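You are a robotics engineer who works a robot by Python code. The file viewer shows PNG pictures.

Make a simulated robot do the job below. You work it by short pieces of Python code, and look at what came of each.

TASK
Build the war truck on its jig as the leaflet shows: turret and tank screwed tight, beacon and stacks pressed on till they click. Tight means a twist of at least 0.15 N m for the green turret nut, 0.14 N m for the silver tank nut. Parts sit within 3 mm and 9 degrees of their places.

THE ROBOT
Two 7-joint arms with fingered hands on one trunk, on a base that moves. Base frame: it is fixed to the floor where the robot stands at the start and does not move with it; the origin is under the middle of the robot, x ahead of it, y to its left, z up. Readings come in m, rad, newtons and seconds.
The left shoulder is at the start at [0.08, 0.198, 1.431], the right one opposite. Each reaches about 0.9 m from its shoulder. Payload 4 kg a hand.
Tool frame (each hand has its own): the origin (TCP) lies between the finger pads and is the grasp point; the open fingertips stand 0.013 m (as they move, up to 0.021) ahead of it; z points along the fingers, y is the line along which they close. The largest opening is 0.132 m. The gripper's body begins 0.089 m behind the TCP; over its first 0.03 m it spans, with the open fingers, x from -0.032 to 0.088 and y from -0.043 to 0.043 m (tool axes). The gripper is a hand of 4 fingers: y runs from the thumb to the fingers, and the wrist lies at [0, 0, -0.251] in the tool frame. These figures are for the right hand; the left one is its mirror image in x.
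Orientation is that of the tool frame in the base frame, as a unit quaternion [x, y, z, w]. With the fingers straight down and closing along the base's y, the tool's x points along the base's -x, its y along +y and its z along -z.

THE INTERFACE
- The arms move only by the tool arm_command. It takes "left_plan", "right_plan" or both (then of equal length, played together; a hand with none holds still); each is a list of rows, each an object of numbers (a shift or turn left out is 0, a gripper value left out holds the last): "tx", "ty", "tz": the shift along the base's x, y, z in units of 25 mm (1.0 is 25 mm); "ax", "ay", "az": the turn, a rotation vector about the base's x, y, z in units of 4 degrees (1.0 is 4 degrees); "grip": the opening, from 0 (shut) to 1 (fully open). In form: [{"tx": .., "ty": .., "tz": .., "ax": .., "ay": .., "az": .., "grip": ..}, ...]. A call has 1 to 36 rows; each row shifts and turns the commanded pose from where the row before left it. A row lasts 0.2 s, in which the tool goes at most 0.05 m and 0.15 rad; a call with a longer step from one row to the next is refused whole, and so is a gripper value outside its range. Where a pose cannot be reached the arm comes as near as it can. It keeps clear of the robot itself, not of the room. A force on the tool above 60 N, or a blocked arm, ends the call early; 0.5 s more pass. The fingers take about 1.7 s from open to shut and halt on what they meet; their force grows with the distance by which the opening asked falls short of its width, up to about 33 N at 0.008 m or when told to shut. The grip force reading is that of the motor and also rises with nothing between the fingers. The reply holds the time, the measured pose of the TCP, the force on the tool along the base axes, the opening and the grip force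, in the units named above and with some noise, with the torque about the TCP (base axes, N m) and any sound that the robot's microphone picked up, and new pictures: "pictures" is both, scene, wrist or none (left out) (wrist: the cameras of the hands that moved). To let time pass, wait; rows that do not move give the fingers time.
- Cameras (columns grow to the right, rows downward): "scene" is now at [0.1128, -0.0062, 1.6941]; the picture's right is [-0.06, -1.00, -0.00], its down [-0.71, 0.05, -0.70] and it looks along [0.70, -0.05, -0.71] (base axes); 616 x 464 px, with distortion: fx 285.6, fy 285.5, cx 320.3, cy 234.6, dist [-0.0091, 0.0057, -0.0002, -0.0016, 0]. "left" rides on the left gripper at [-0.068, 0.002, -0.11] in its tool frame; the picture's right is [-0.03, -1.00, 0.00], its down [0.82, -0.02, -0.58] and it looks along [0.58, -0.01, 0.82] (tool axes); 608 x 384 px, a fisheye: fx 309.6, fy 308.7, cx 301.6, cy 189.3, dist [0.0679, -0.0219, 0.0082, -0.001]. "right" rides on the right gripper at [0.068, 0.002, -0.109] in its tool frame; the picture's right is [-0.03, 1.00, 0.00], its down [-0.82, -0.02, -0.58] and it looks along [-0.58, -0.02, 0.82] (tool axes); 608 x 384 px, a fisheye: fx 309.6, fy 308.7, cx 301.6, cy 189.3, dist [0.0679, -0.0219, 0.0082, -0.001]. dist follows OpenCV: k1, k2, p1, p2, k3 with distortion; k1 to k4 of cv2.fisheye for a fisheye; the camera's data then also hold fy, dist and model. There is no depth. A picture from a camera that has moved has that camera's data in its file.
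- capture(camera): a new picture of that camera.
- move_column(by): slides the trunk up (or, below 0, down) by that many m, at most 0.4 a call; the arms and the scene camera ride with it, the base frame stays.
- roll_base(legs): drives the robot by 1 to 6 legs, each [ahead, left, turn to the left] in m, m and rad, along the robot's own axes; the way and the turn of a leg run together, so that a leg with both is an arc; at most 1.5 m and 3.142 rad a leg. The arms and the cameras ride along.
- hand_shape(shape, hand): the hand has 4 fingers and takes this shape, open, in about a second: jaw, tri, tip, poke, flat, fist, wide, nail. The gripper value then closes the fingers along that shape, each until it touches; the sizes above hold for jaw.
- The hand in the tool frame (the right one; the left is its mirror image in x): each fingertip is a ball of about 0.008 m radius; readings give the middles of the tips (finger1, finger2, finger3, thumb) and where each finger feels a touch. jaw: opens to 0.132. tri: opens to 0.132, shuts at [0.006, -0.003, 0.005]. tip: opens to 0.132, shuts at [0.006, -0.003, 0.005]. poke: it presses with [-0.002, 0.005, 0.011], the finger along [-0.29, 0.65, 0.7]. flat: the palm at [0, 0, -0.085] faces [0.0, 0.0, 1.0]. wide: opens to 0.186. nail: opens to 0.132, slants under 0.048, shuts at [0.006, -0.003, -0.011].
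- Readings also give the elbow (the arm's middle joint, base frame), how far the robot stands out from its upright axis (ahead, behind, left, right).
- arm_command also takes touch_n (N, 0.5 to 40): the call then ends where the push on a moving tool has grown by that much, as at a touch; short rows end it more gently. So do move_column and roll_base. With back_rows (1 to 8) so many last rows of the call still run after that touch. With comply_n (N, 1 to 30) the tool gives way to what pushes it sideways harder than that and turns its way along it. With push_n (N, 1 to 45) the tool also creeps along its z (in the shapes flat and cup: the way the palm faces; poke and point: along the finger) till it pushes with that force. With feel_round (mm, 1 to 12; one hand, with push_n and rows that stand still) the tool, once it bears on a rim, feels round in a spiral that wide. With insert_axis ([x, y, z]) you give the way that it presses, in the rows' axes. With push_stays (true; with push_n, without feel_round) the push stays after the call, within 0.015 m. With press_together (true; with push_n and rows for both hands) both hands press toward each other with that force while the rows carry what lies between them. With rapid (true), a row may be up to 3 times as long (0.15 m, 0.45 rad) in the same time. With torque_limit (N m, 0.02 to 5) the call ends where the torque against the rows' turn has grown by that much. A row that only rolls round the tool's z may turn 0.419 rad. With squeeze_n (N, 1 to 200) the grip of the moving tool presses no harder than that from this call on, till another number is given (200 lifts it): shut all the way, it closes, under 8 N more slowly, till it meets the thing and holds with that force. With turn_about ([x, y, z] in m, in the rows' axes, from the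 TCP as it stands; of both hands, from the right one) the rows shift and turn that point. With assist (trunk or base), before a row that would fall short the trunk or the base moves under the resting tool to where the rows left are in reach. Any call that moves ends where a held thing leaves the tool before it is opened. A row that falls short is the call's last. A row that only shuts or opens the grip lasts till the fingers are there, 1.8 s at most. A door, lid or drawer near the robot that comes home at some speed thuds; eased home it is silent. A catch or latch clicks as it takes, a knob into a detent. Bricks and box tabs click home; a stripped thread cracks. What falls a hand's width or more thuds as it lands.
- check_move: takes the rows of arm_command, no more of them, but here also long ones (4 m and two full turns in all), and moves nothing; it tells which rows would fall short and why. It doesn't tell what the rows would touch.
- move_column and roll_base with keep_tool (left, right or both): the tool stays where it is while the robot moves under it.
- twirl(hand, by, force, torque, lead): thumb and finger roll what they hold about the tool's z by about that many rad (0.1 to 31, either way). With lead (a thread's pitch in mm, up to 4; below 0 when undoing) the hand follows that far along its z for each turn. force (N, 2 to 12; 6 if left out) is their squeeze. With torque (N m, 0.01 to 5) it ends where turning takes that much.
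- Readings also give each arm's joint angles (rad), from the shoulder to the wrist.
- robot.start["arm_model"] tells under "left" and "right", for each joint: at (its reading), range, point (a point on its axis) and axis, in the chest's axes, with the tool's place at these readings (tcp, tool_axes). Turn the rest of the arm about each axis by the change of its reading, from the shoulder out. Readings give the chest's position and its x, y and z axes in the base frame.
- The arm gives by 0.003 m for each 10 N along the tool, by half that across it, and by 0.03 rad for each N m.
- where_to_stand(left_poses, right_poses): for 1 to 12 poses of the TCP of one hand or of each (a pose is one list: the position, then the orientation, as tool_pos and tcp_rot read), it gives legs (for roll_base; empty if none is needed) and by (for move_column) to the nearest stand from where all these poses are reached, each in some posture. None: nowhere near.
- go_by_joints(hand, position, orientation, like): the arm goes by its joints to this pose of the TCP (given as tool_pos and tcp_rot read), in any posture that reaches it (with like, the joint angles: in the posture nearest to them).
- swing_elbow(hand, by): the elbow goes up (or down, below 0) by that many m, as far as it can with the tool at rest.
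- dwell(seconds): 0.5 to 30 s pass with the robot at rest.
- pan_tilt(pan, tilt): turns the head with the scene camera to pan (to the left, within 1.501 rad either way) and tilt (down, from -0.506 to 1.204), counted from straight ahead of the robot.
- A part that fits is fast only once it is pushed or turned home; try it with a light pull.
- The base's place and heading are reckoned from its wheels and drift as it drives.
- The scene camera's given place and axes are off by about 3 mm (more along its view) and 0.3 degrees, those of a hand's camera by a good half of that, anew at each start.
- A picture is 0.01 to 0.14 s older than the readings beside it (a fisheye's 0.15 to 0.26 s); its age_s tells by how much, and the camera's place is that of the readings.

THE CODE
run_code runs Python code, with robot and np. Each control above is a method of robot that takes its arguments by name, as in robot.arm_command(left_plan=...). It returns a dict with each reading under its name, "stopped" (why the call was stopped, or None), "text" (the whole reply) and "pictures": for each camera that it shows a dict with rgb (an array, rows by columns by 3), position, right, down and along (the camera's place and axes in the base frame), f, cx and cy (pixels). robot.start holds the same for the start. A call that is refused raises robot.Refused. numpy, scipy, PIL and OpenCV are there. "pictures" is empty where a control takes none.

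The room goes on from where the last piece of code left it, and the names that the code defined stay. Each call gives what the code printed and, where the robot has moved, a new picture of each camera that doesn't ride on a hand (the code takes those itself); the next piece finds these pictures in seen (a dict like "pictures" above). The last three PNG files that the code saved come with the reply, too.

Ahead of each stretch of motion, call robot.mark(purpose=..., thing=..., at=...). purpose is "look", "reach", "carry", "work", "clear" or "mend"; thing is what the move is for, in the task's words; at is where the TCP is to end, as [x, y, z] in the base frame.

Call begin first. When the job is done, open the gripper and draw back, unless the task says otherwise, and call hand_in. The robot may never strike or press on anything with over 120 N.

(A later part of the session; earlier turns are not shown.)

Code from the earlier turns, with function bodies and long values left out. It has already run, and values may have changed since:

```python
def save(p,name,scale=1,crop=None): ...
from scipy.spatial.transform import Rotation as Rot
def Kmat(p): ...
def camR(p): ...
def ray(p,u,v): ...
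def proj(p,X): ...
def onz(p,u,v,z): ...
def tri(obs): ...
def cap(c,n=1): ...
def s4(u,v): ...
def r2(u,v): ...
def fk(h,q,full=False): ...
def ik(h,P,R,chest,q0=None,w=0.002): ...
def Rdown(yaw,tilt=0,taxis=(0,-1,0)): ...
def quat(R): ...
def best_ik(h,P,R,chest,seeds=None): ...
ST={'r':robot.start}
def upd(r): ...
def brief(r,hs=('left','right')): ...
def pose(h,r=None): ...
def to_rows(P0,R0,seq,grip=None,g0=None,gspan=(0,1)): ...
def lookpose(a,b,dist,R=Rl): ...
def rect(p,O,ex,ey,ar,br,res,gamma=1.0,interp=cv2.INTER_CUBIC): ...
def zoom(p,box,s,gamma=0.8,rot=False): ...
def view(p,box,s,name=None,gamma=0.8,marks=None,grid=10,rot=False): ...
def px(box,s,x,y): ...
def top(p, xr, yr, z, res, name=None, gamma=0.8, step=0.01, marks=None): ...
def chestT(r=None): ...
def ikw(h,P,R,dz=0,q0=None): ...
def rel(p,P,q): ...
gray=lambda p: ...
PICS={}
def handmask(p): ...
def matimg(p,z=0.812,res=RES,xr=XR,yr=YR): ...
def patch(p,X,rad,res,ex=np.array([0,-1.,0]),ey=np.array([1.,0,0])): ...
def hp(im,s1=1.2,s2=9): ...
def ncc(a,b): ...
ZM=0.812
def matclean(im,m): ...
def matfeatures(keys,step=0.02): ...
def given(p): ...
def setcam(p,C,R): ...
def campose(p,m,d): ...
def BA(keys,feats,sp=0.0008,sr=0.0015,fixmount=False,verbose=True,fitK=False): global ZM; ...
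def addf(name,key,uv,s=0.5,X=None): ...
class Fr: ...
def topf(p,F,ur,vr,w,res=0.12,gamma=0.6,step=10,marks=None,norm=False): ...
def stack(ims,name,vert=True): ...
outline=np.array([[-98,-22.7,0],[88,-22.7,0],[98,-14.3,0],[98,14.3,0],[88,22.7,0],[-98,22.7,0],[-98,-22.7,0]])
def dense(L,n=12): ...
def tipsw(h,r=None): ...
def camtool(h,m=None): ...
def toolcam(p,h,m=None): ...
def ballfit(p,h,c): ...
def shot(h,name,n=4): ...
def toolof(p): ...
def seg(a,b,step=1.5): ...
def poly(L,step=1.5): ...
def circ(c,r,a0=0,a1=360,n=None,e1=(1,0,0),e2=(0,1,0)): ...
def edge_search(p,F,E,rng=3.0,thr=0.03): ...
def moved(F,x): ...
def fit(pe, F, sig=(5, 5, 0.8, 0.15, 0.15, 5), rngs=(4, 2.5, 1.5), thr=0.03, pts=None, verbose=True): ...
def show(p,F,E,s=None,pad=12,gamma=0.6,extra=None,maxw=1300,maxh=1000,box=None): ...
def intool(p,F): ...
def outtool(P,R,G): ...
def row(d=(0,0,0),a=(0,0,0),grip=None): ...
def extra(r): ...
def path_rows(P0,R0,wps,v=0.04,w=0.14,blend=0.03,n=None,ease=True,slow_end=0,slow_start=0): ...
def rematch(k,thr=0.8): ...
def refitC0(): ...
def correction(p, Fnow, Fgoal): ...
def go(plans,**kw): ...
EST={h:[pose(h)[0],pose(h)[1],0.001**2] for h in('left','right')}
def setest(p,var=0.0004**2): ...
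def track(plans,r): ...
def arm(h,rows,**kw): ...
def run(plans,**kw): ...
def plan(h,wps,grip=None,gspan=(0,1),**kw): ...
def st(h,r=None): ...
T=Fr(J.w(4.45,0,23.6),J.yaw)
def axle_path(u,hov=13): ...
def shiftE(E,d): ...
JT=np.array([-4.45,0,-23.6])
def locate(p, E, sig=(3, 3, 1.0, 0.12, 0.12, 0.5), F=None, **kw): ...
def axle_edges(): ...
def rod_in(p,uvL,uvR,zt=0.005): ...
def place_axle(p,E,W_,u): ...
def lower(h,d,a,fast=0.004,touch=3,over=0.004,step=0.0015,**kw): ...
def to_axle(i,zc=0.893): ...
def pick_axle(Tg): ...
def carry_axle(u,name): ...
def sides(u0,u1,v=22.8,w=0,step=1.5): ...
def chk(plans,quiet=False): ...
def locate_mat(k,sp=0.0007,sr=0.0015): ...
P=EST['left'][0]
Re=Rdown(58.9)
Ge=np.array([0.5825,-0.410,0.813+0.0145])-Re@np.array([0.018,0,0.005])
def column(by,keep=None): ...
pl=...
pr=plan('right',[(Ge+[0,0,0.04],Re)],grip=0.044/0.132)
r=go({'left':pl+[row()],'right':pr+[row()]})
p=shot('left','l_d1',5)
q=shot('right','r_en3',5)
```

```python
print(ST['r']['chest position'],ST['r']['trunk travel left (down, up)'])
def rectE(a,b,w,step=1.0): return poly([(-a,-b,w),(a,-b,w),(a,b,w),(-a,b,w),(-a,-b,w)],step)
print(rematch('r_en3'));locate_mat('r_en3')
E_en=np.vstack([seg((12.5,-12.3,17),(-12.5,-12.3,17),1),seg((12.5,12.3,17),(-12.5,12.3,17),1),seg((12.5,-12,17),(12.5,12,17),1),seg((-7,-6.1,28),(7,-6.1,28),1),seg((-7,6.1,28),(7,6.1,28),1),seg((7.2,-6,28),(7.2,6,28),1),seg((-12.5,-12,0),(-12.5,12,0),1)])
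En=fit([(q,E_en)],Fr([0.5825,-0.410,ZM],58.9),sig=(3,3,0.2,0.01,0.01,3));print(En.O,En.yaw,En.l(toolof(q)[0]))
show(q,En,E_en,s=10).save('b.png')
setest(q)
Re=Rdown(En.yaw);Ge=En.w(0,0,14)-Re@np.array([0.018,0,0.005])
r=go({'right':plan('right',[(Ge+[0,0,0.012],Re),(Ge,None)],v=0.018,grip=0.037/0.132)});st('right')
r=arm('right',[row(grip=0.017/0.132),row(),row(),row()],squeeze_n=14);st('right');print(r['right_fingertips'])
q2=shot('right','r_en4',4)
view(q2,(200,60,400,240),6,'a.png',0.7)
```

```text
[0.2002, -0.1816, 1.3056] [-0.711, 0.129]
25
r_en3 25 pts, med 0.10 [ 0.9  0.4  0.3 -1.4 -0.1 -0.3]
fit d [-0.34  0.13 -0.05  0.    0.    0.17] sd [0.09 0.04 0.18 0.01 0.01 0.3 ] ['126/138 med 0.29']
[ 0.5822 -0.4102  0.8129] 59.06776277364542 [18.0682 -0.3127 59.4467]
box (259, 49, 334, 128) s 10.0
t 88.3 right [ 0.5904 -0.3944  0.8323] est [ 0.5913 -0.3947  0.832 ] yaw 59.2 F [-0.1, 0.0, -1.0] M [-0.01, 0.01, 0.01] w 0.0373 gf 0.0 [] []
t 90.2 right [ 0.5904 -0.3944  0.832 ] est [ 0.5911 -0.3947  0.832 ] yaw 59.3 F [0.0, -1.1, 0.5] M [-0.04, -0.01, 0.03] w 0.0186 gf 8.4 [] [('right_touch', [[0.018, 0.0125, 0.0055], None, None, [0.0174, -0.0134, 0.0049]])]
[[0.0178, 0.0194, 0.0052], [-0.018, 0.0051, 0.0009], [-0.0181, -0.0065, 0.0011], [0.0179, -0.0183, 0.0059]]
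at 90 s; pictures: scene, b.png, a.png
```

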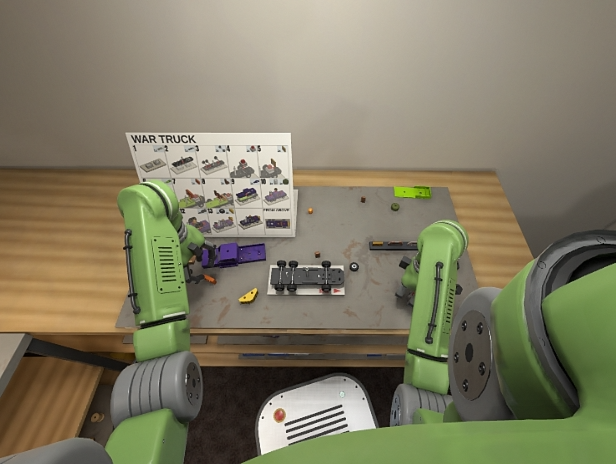

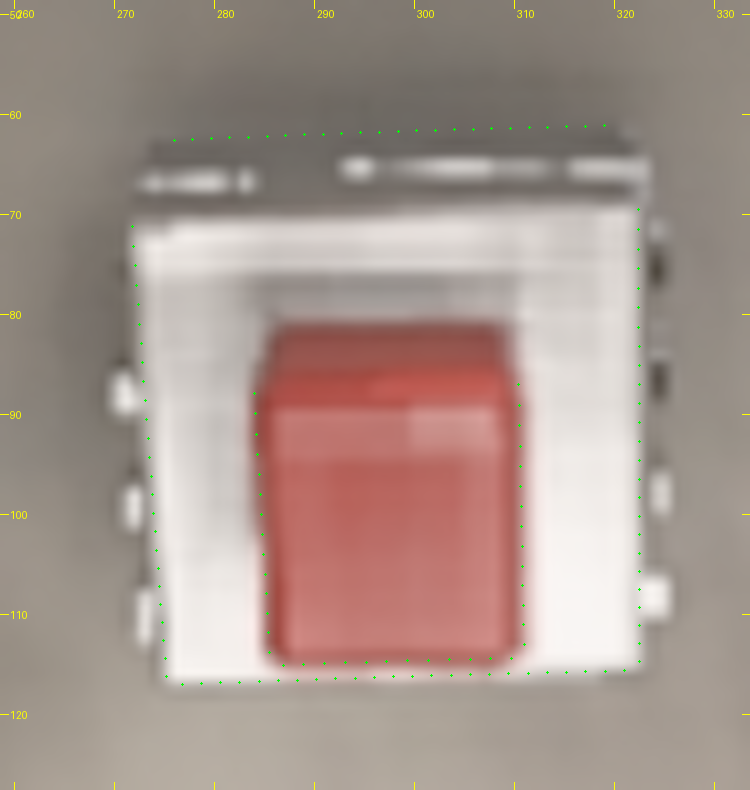

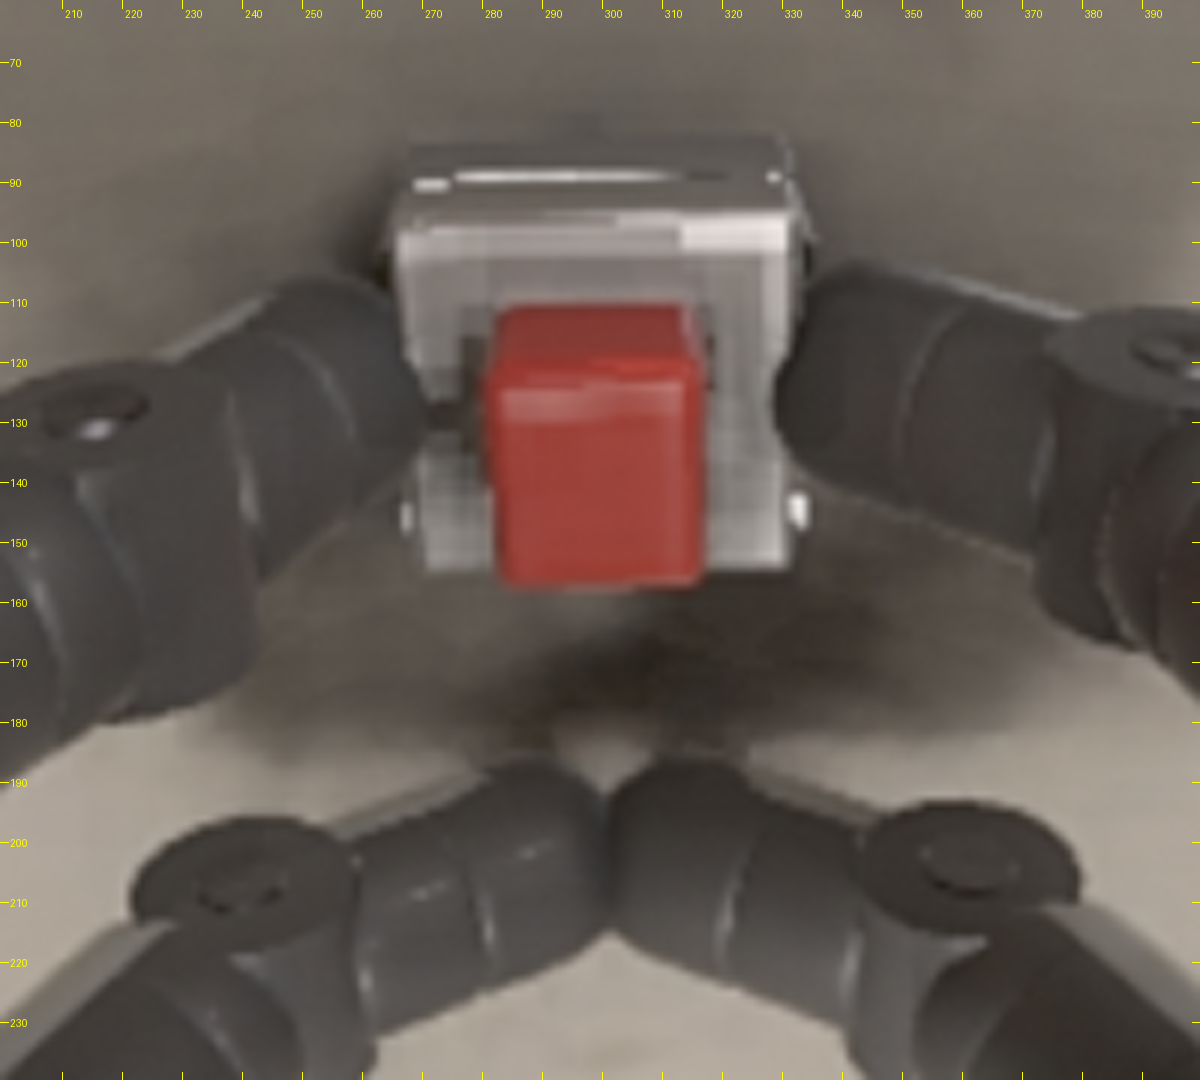

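```python
Rp=Rdown(T.yaw+180);HR=np.array([0.018,0,0.005])
G=T.w(52,0,16+14)-Rp@HR;P=EST['right'][0]
for mid in [(0.615,-0.30,0.888),(0.64,-0.31,0.888),(0.67,-0.32,0.888)]:
    pr=plan('right',[((P[0]+0.004,P[1],0.87),None),(mid,Rdown(75)),(G+[0,-0.01,0.01],Rp),(G,None)],slow_start=0.02,slow_end=0.03,blend=0.03)+[row()]
    if 'every row' in chk({'right':pr}): break
robot.mark(purpose='carry',thing='engine',at=(T.w(49.4,0,18.7)-Rp@HR).tolist())
r=go({'right':pr});st('right');print(r['right_fingertips'])
p=shot('right','r_p1',6);view(p,(170,0,430,300),4.5,'a.png',0.6,[(T.w(dense(outline)),(0,255,0),1)])
```

```text
t 91.7 right [ 0.6053 -0.3399  0.882 ] est [ 0.6053 -0.3399  0.882 ] yaw 68.1 F [0.2, -0.4, -0.6] M [0.03, 0.04, 0.02] w 0.0186 gf 8.5 ['stops so far: 1', "stopped in row 5 (right hand): the arm was blocked (arm near the robot's body); the commanded pose is now the measured one"] [('right_touch', [[0.0177, 0.0119, 0.0053], None, None, [0.0177, -0.0126, 0.0055]])]
[[0.0178, 0.0194, 0.0052], [-0.018, 0.0051, 0.0009], [-0.0181, -0.0065, 0.0011], [0.0179, -0.0183, 0.0059]]
at 92 s; pictures: scene, a.png
```

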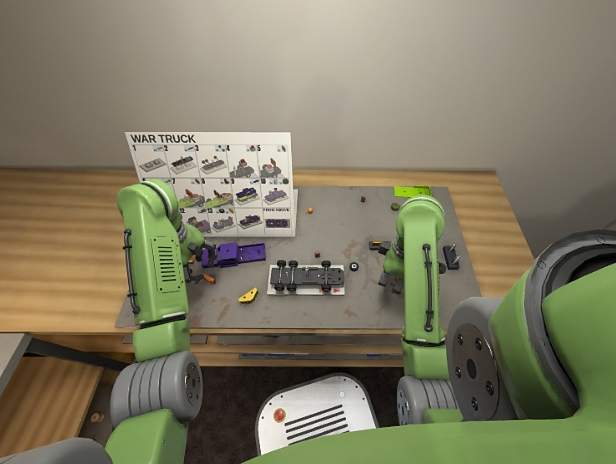

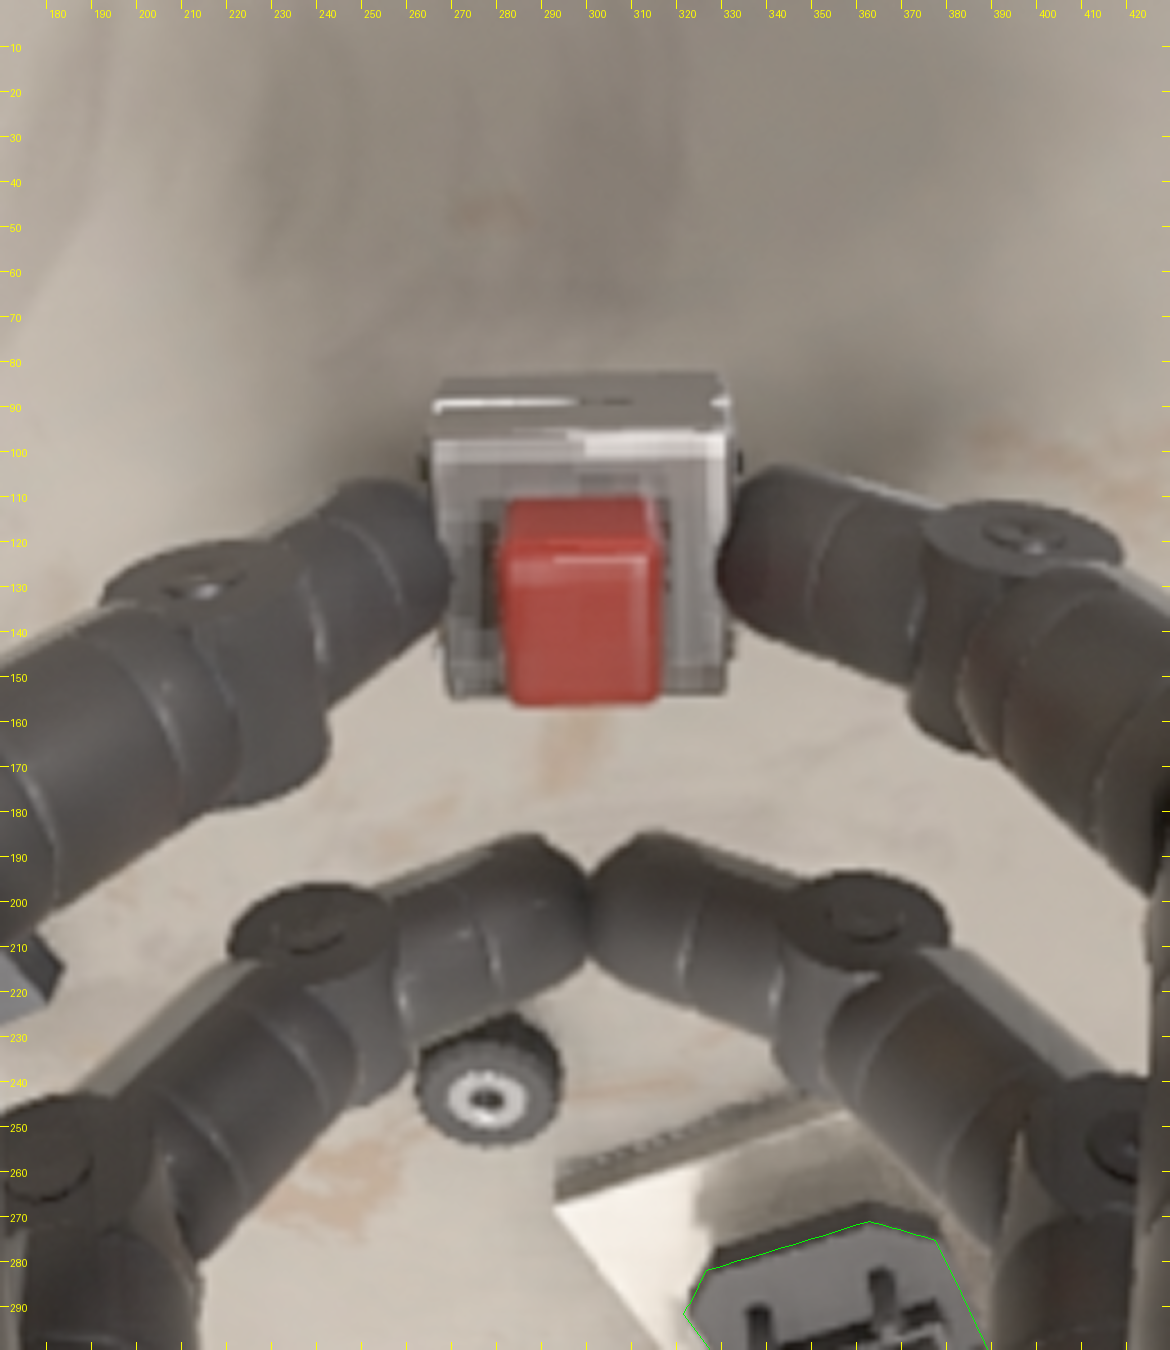

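```python
print(ST['r']['right_joint angles'],ST['r']['chest position'])
pr=plan('right',[((0.655,-0.30,0.886),Rdown(75)),(G+[0.005,-0.02,0.008],Rp),(G,None)],slow_start=0.02,slow_end=0.03,blend=0.03)+[row()]
r=go({'right':pr});st('right');print(r['right_joint angles'])
p=shot('right','r_p1',6);view(p,(170,0,430,300),4.5,'a.png',0.6,[(T.w(dense(outline)),(0,255,0),1)])
```

```text
[0.295, -0.731, 1.058, 1.698, 1.162, -2.724, -1.569] [0.2001, -0.1825, 1.3036]
t 94.8 right [ 0.6171 -0.1571  0.8789] est [ 0.6176 -0.1574  0.8796] yaw 92.1 F [-0.1, -0.1, -0.6] M [0.01, 0.01, -0.02] w 0.0194 gf 8.8 ['stops so far: 1'] [('right_touch', [[0.0175, 0.0138, 0.0052], None, None, [0.0182, -0.0128, 0.0049]])]
[-0.269, -0.525, 1.121, 1.377, 1.058, -2.594, -1.531]
at 95 s; pictures: scene, a.png
```

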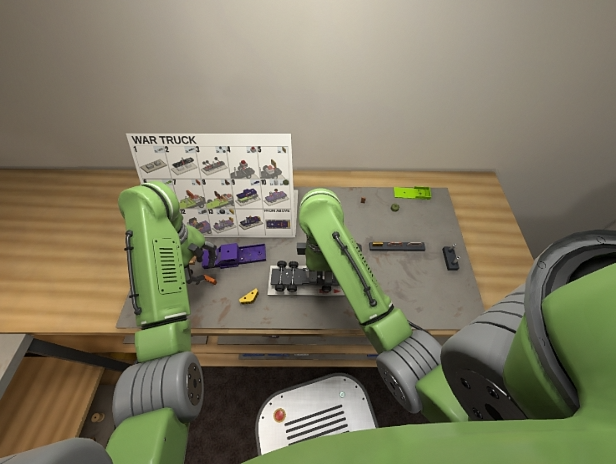

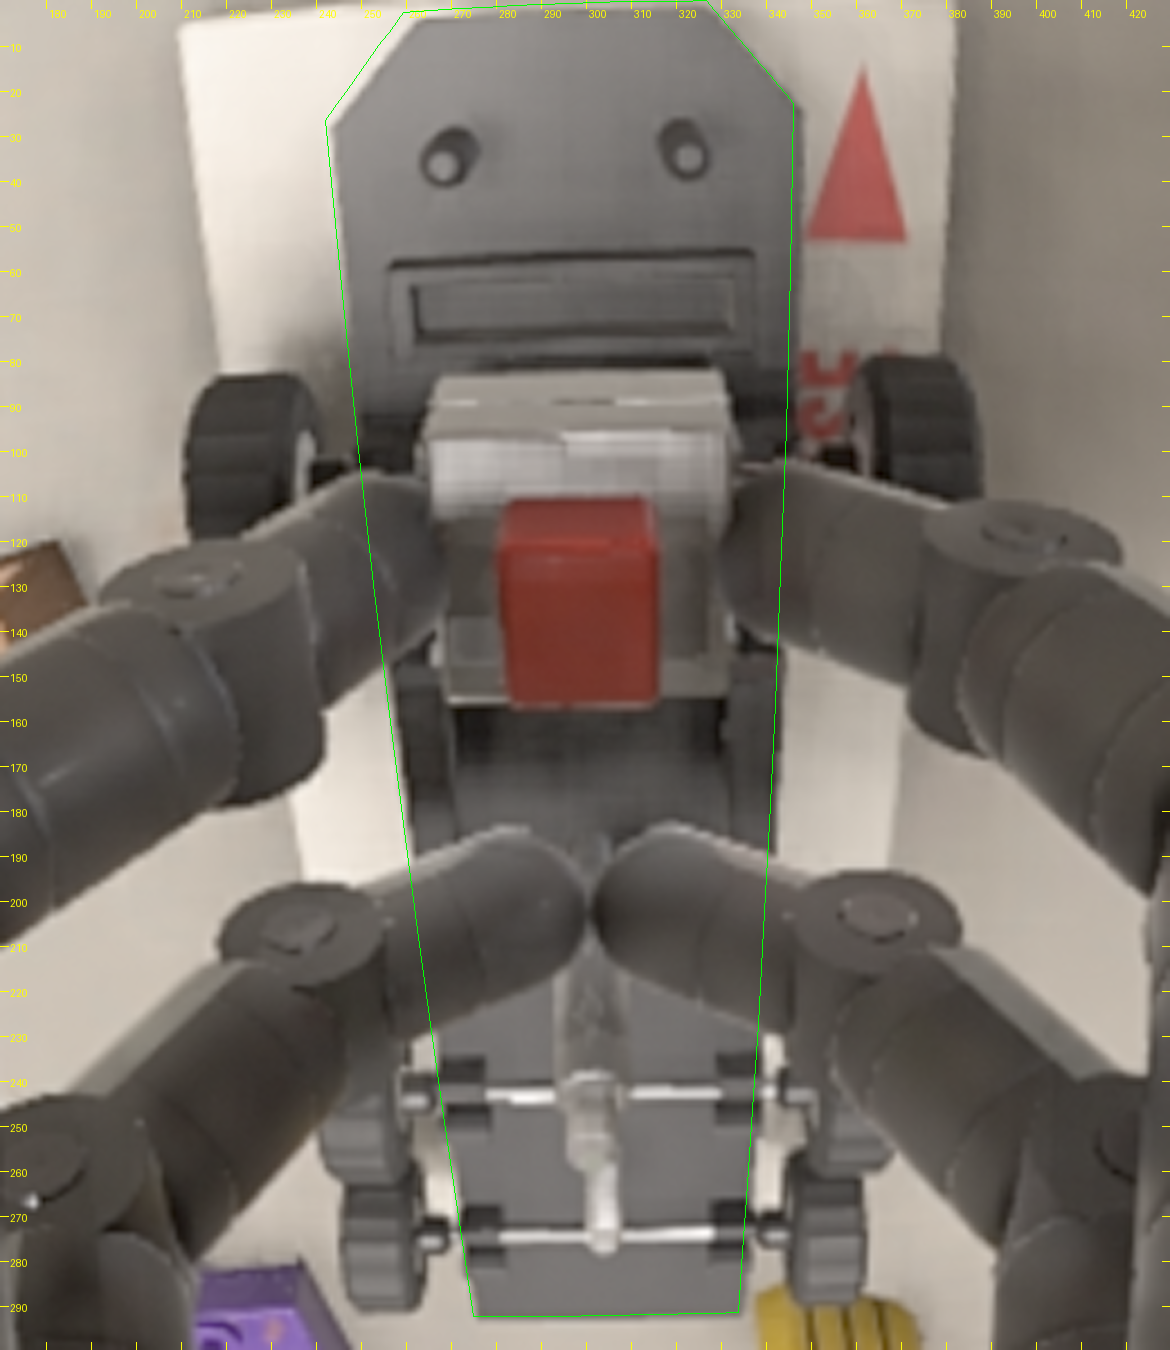

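```python
E4=np.vstack([poly([(66,-22.8,0),(87.7,-22.8,0),(97.8,-14.3,0)]),poly([(66,22.8,0),(87.7,22.8,0),(97.8,14.3,0)]),poly([(-82,-22.8,0),(-97.8,-22.8,0),(-97.8,22.8,0),(-82,22.8,0)]),sides(5,25,22.3,4.7),
 shiftE(np.vstack([sides(65,100,43.6),sides(-5,15,43.6),seg((103.3,43.6,0),(103.3,25,0)),poly([(74.3,-27,0),(94.9,-33,0),(74.3,-39,0),(74.3,-27,0)])]),JT)])
locate(p,E4,rngs=(4,2.5,1.5));print(T.l(toolof(p)[0]))
Pt,Rt=toolof(p)
E_en2=np.vstack([seg((12.5,-12,17),(12.5,12,17),1),seg((-7,-6.1,28),(7,-6.1,28),1),seg((-7,6.1,28),(7,6.1,28),1),seg((7.2,-6,28),(7.2,6,28),1),seg((-12.5,-12,0),(-12.5,12,0),1),sides(6,12.5,12.3,17,1),sides(-12.5,-8,12.3,17,1),seg((-7.2,-6,17),(-7.2,6,17),1)])
E0=outtool(Pt,Rt,Fr([0.018,0,0.019],R=np.diag([-1.,1,-1])))
Eg=fit([(PICS['r_en4'],E_en2)],En,sig=(2,2,0.7,0.01,0.01,3),rngs=(4,2));Et=intool(PICS['r_en4'],Eg);print('at grasp',Et.O)
En1=fit([(p,E_en2)],E0,sig=(2,2,0.5,1,2,3),rngs=(3,1.5));print(T.l(En1.O),np.degrees(Rot.from_matrix(En1.R@(T.R@np.diag([-1,-1,1])).T).as_rotvec()),intool(p,En1).O)
stack([show(p,En1,E_en2,s=7),topf(p,T,(58,100),(-24,24),5,0.07,norm=90,step=2)],'a.png',vert=False)
```

```text
fit d [-0.01 -0.66  0.34  0.17  0.24  0.06] sd [0.09 0.05 0.11 0.09 0.06 0.04] ['233/240 med 0.26']
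[34.0773  0.3867 33.3344]
fit d [-0.7   0.86  0.68 -0.    0.    2.21] sd [0.18 0.06 0.38 0.01 0.01 0.37] ['109/120 med 0.76']
at grasp [0.0179 0.0012 0.0178]
fit d [-0.53  1.13  1.27  0.22  1.15  0.24] sd [0.11 0.19 0.27 0.43 0.32 0.29] ['120/120 med 0.31']
[52.6759 -0.8658 15.6871] [-1.3977  0.3691  0.0676] [0.0185 0.0011 0.0177]
box (252, 69, 343, 169) s 7.0
at 95 s; pictures: a.png
```

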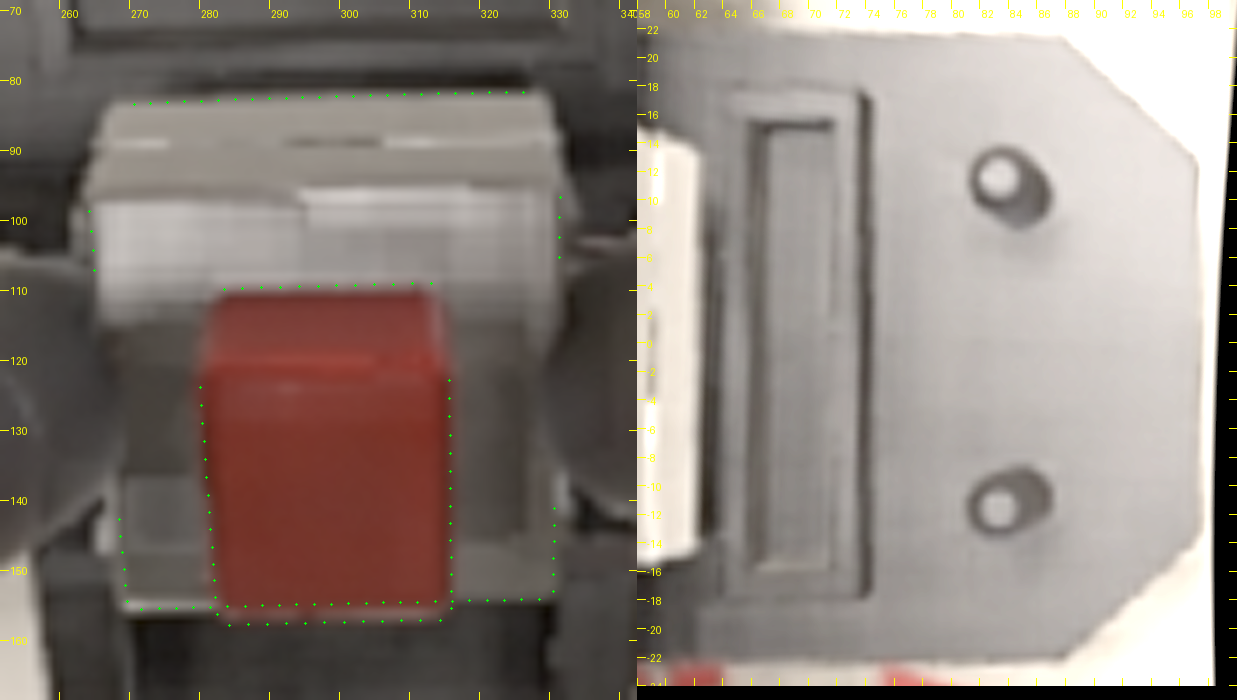

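```python
def flat(F): return Fr(F.O,F.yaw)
d,a=correction(p,flat(En1),Fr(T.w(49.6,-0.1,5.75),T.yaw+180));print(d*1000,a)
r=lower('right',d,a,fast=0.002,touch=3,over=0.003)
q=shot('right','r_p1b',5);locate(q,E4,rngs=(4,2.5,1.5));Pt,Rt=toolof(q)
En2=fit([(q,E_en2)],outtool(Pt,Rt,intool(p,En1)),sig=(2,2,0.5,1,2,3),rngs=(3,1.5));print(T.l(En2.O),np.degrees(Rot.from_matrix(En2.R@(T.R@np.diag([-1,-1,1])).T).as_rotvec()),intool(q,En2).O)
view(q,(190,30,410,220),5,'a.png',0.6)
```

```text
[ 0.6705  3.1024 -9.9371] [ 0.      0.     -0.0727]
t 97.1 right [ 0.6182 -0.1545  0.8711] est [ 0.6182 -0.1545  0.8711] yaw 92.1 F [0.0, 0.1, 0.5] M [0.0, 0.01, 0.0] w 0.0193 gf 7.3 ['stops so far: 1', "stopped in row 9 (right hand): the force on the tool changed by as much as was asked; the commanded pose now lies on the row's line, as far along as the tool got"] [('right_touch', [[0.0177, 0.0123, 0.0052], None, None, [0.018, -0.0133, 0.0046]])]
sank 7.8 of 9.9
fit d [-0.33  0.01  0.75  0.12  0.21  0.14] sd [0.1  0.05 0.1  0.09 0.06 0.04] ['223/240 med 0.26']
fit d [-0.21  0.12  0.69  0.21  0.36  0.06] sd [0.11 0.19 0.28 0.42 0.3  0.28] ['120/120 med 0.21']
[50.5127 -0.2795  8.1423] [-1.8444  0.4917  0.1102] [0.0187 0.0012 0.017 ]
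at 97 s; pictures: scene, a.png
```

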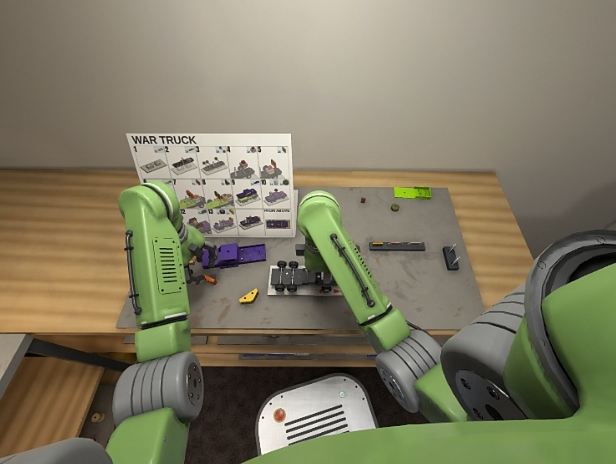

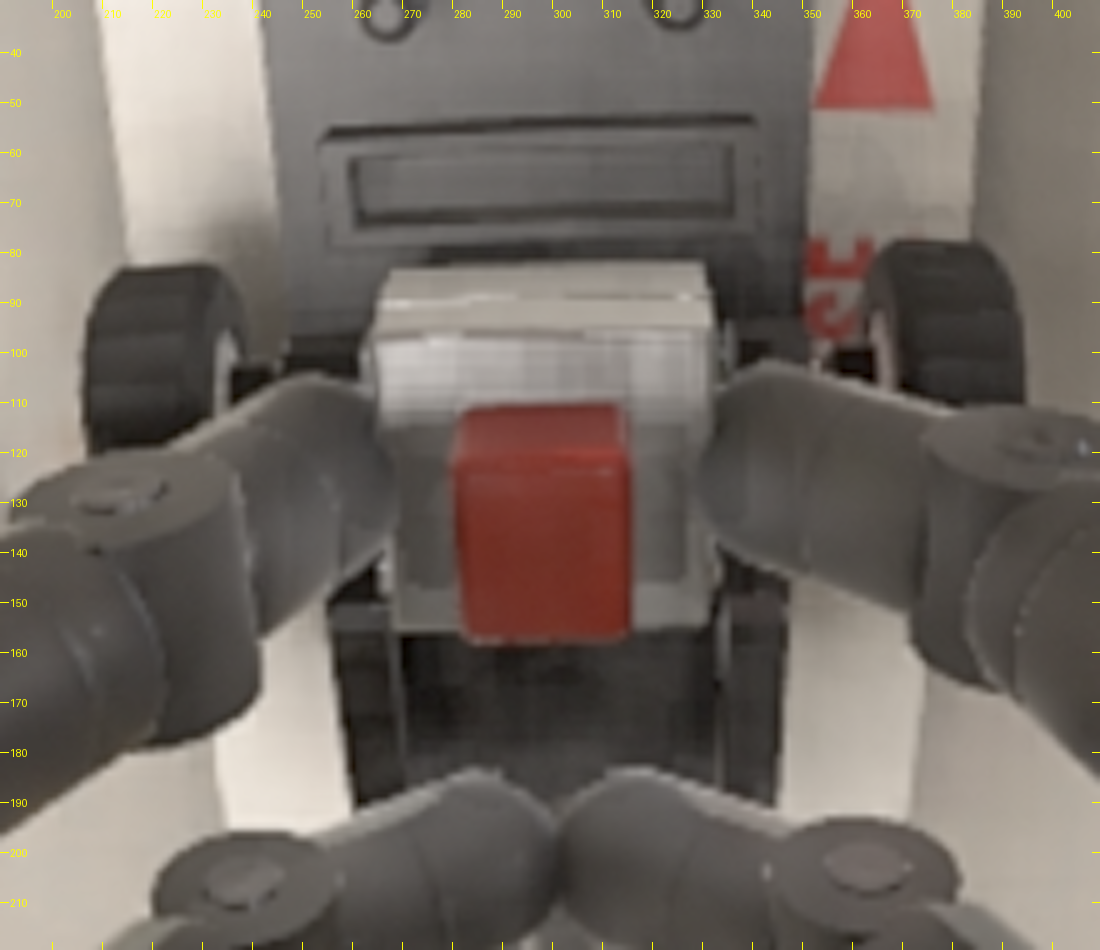

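```python
stack([view(PICS['R1'],(235,135,340,190),8,None,0.6),view(PICS['r_en2'],(525,170,590,232),8,None,0.6)],'a.png',vert=False)
stack([view(PICS['r_en3'],(180,248,240,308),9,None,0.6),view(PICS['r_en1'],(365,160,455,295),5,None,0.6),view(PICS['L1'],(525,8,608,90),6,None,0.6)],'b.png',vert=False)
```

```text
at 97 s; pictures: a.png, b.png
```

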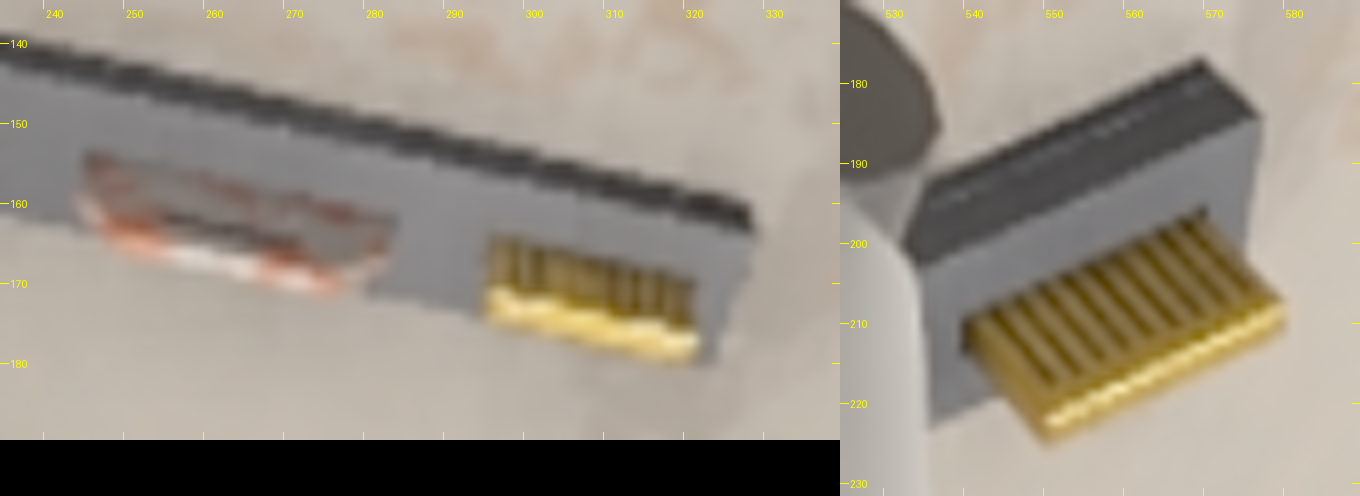

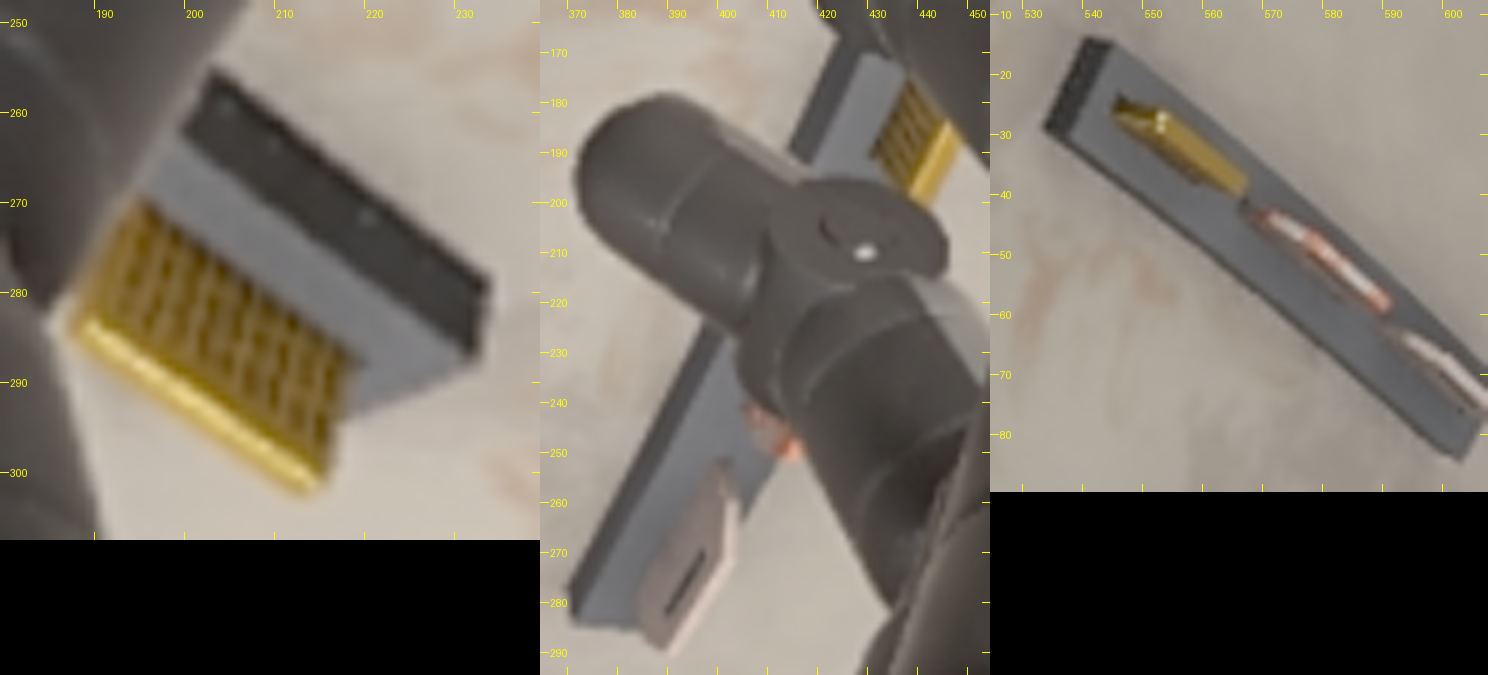

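```python
def T_(name,*o):
    X,res=tri([(PICS[k],*uv) for k,uv in o]);print(name,X,res*1000);return X
R1p=lambda x,y:('R1',px((235,135),8,x,y));E2p=lambda x,y:('r_en2',px((525,170),8,x-840,y));E3p=lambda x,y:('r_en3',px((180,248),9,x,y));E1p=lambda x,y:('r_en1',px((365,160),5,x-540,y));L1p=lambda x,y:('L1',px((525,8),6,x-990,y))
T_('rack corner top',R1p(757,233),E2p(1262,120),E3p(480,360),E1p(866,53),L1p(1070,139))
T_('rad top +y far',R1p(695,358),E2p(1288,320),E3p(305,498),L1p(1165,108))
T_('rad top -y far',R1p(487,322),E2p(1047,448),L1p(1252,180))
T_('rad top +y near',R1p(698,328),E2p(1282,296),E3p(332,475),E1p(947,120))
T_('rad base +y near',R1p(697,280),E2p(1203,208),E3p(365,365),E1p(912,80))
T_('plate1 top +y',R1p(345,288),L1p(1305,236))
T_('plate1 top -y',R1p(112,243),L1p(1387,304),E1p(793,455))
T_('plate1 shoulder +y',R1p(392,258),L1p(1265,214))
```

```text
rack corner top [ 0.7183 -0.304   0.8283] [ 2.9  1.   1.6 10.2  7.1]
rad top +y far [ 0.7355 -0.3052  0.8384] [0.3 0.8 0.2 1.1]
rad top -y far [ 0.737  -0.3352  0.8394] [0.3 0.5 0.4]
rad top +y near [ 0.7249 -0.3114  0.8448] [3.4 1.9 1.8 3. ]
rad base +y near [ 0.7238 -0.3118  0.8331] [4.2 2.7 1.9 3.6]
plate1 top +y [ 0.7358 -0.3555  0.8416] [0.4 0.4]
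plate1 top -y [ 0.7377 -0.3878  0.8419] [0.3 0.4 0.5]
plate1 shoulder +y [ 0.7352 -0.3497  0.8329] [0.2 0.2]
at 97 s; pictures: none, as the robot has not moved
```

```python
P=EST['right'][0]
robot.mark(purpose='clear',thing='engine',at=[float(P[0]),float(P[1]),0.905])
r=arm('right',[row(grip=0.033/0.132)]);st('right');print(r['right_fingertips'])
q=shot('right','r_p1c',4)
def Rroll(yaw,roll): return Rdown(yaw)@Rot.from_euler('x',roll,degrees=True).as_matrix()
Rr=Rroll(2.5,13.5);print(Rr[:,1])
Mr=np.array([0.734,-0.3197,0.837]);Gr=Mr-Rr@HR
robot.mark(purpose='reach',thing='radiator',at=Gr.tolist())
pr=plan('right',[((P[0],P[1]-0.004,0.905),None),((0.69,-0.25,0.90),Rroll(40,6)),(Gr+[0,0.004,0.022],Rr)],grip=0.038/0.132,gspan=(0.3,1),slow_start=0.02,slow_end=0.02,blend=0.03)+[row()]
r=go({'right':pr});st('right')
p=shot('right','r_r1',6)
stack([view(q,(210,60,390,240),3.5,None,0.6),view(p,(190,40,410,220),3.5,None,0.6)],'a.png',vert=False)
```

```text
t 98.4 right [ 0.6182 -0.1546  0.8709] est [ 0.6182 -0.1546  0.871 ] yaw 92.1 F [-0.9, -0.1, 0.3] M [-0.01, 0.0, -0.01] w 0.032 gf 0.2 ['stops so far: 1'] []
[[0.0186, 0.0247, 0.0047], [-0.0182, 0.0234, 0.0054], [-0.0181, -0.0233, 0.0046], [0.018, -0.0256, 0.0056]]
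[-0.0424  0.9714 -0.2334]
t 101.7 right [ 0.7524 -0.3138  0.8638] est [ 0.7522 -0.3138  0.8638] yaw 2.6 F [0.1, 0.2, 0.1] M [-0.03, -0.02, -0.03] w 0.0374 gf 0.1 ['stops so far: 1'] []
at 102 s; pictures: scene, a.png
```

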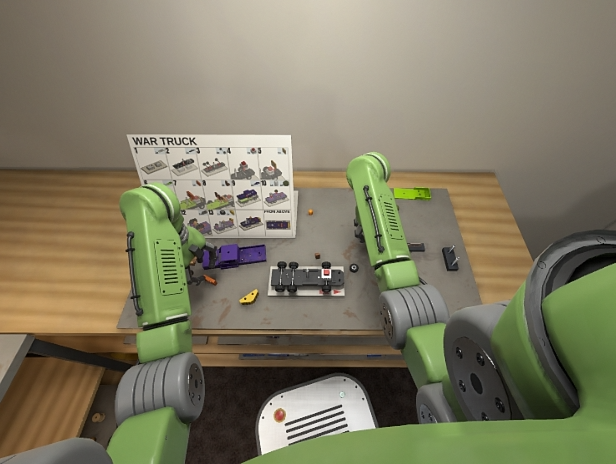

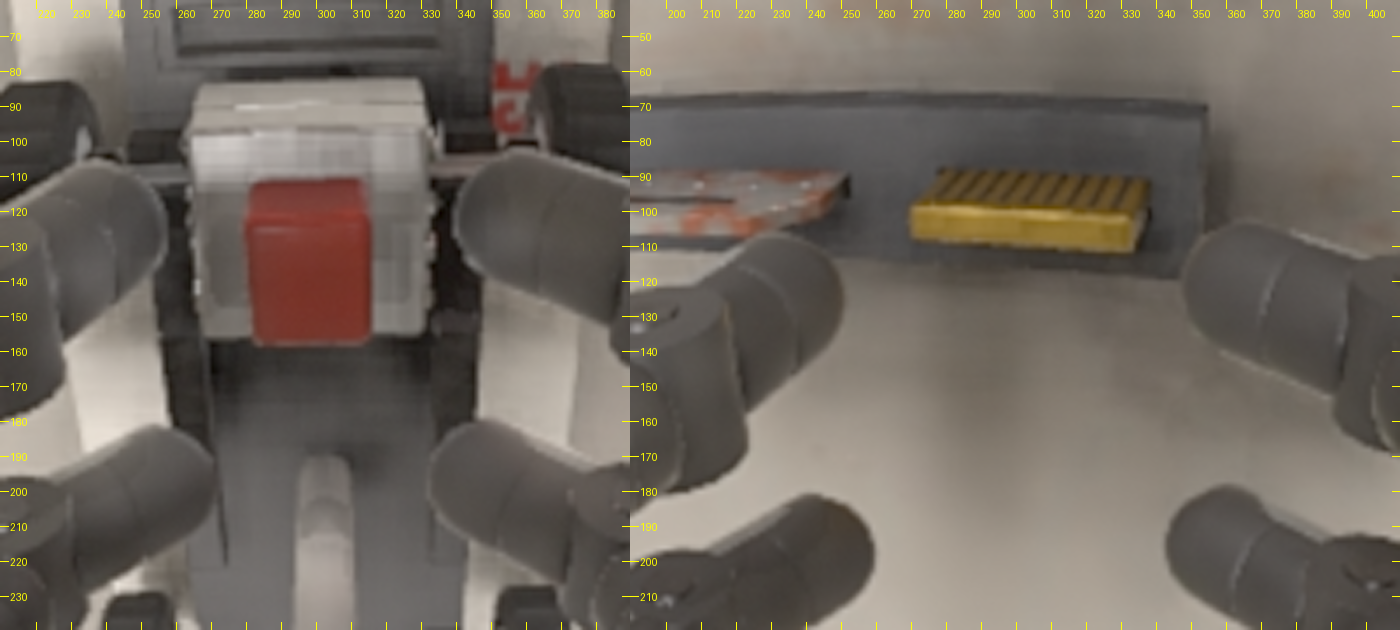

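```python
print(rematch('r_r1'));locate_mat('r_r1')
br=(225,60,365,125);view(p,br,10,'a.png',0.6)
```

```text
5
r_r1 5 pts, med 0.12 [ 0.8 -0.  -0.2  0.5 -0.5 -1.5]
at 102 s; pictures: a.png
```

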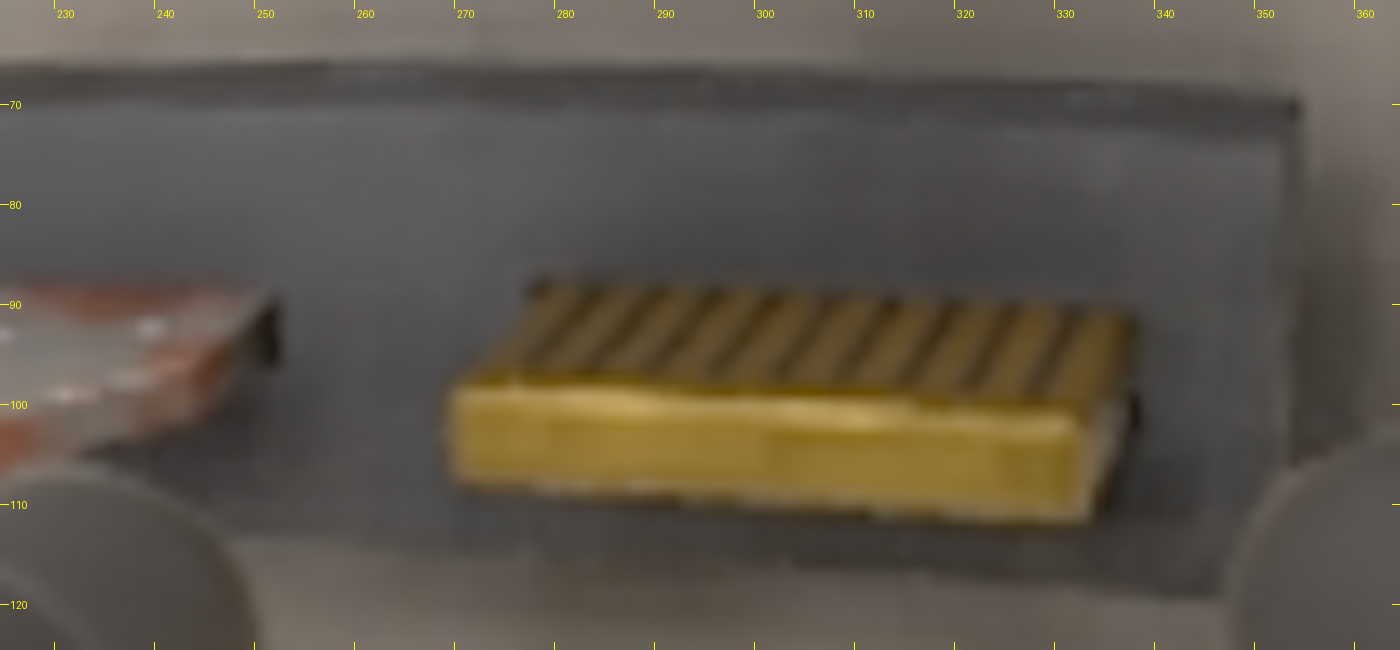

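```python
Rp_=lambda x,y:('r_r1',px(br,10,x,y))
A=T_('rad top +y far',R1p(695,358),E2p(1288,320),E3p(305,498),Rp_(1092,524))
B=T_('rad top -y far',R1p(487,322),E2p(1047,448),Rp_(450,484))
T_('rad base +y near',R1p(697,280),E2p(1203,208),E3p(365,365),Rp_(1140,313))
T_('rack corner top',R1p(757,233),E2p(1262,120),E3p(480,360),Rp_(1283,143))
T_('plate1 base +y',R1p(398,215),Rp_(275,290))
T_('plate1 shoulder +y',R1p(392,258),L1p(1265,214),Rp_(215,415))
zt=(A[2]+B[2])/2
Cn=np.array([onz(p,*px(br,10,*a),zt) for a in [(1092,524),(450,484),(449,380),(1092,412)]]);print(Cn,Cn.mean(0))
print('tips',toolof(p)[0]+np.array([[0.018,s*0.0267,0.005] for s in(-1,1)])@toolof(p)[1].T)
```

```text
rad top +y far [ 0.7358 -0.305   0.8379] [0.2 0.7 0.1 0.7]
rad top -y far [ 0.7372 -0.3351  0.8391] [0.3 0.4 0.3]
rad base +y near [ 0.731  -0.3055  0.8241] [0.1 0.4 0.3 0.3]
rack corner top [ 0.7217 -0.2995  0.8236] [0.4 0.7 0.4 0.2]
plate1 base +y [ 0.7331 -0.3498  0.8242] [0.1 0.1]
plate1 shoulder +y [ 0.7358 -0.3497  0.8329] [0.8 0.4 1.2]
[[ 0.7362 -0.3052  0.8385]
 [ 0.7375 -0.3356  0.8385]
 [ 0.7323 -0.3354  0.8385]
 [ 0.7309 -0.3056  0.8385]] [ 0.7342 -0.3205  0.8385]
tips [[ 0.7355 -0.343   0.8655]
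 [ 0.7333 -0.2912  0.8529]]
at 102 s; pictures: none, as the robot has not moved
```

```python
setest(p)
Rr=Rroll(2.5,12);Mr=np.array([0.7342,-0.3199,0.8374]);Gr=Mr-Rr@HR
r=go({'right':plan('right',[(Gr+[0,0.0005,0.008],Rr),(Gr,None)],v=0.008,grip=0.034/0.132)+[row()]},touch_n=3);st('right')
q=shot('right','r_r2',4)
assert not r['stopped']
r=arm('right',[row(grip=0.023/0.132),row(),row(),row()],squeeze_n=10);st('right');print(r['right_fingertips'])
q2=shot('right','r_r3',4)
stack([view(q,(200,80,400,170),6,None,0.6),view(q2,(200,80,400,220),6,None,0.6)],'a.png')
```

```text
t 103.3 right [ 0.7516 -0.3172  0.8403] est [ 0.752  -0.3179  0.8419] yaw 2.4 F [-0.6, 0.2, -0.1] M [-0.02, 0.04, -0.01] w 0.0341 gf 0.1 ['stops so far: 1'] []
t 105.0 right [ 0.7512 -0.3167  0.8416] est [ 0.7519 -0.3177  0.8419] yaw 2.4 F [0.3, 0.2, 2.5] M [0.02, 0.05, -0.06] w 0.0244 gf 6.5 ['stops so far: 1'] [('right_touch', [[0.0205, 0.0216, 0.014], None, None, [0.0182, -0.0149, 0.0036]])]
[[0.0185, 0.0233, 0.0067], [-0.0181, 0.0076, 0.0013], [-0.0179, -0.0065, 0.0004], [0.0184, -0.0211, 0.0053]]
at 105 s; pictures: scene, a.png
```

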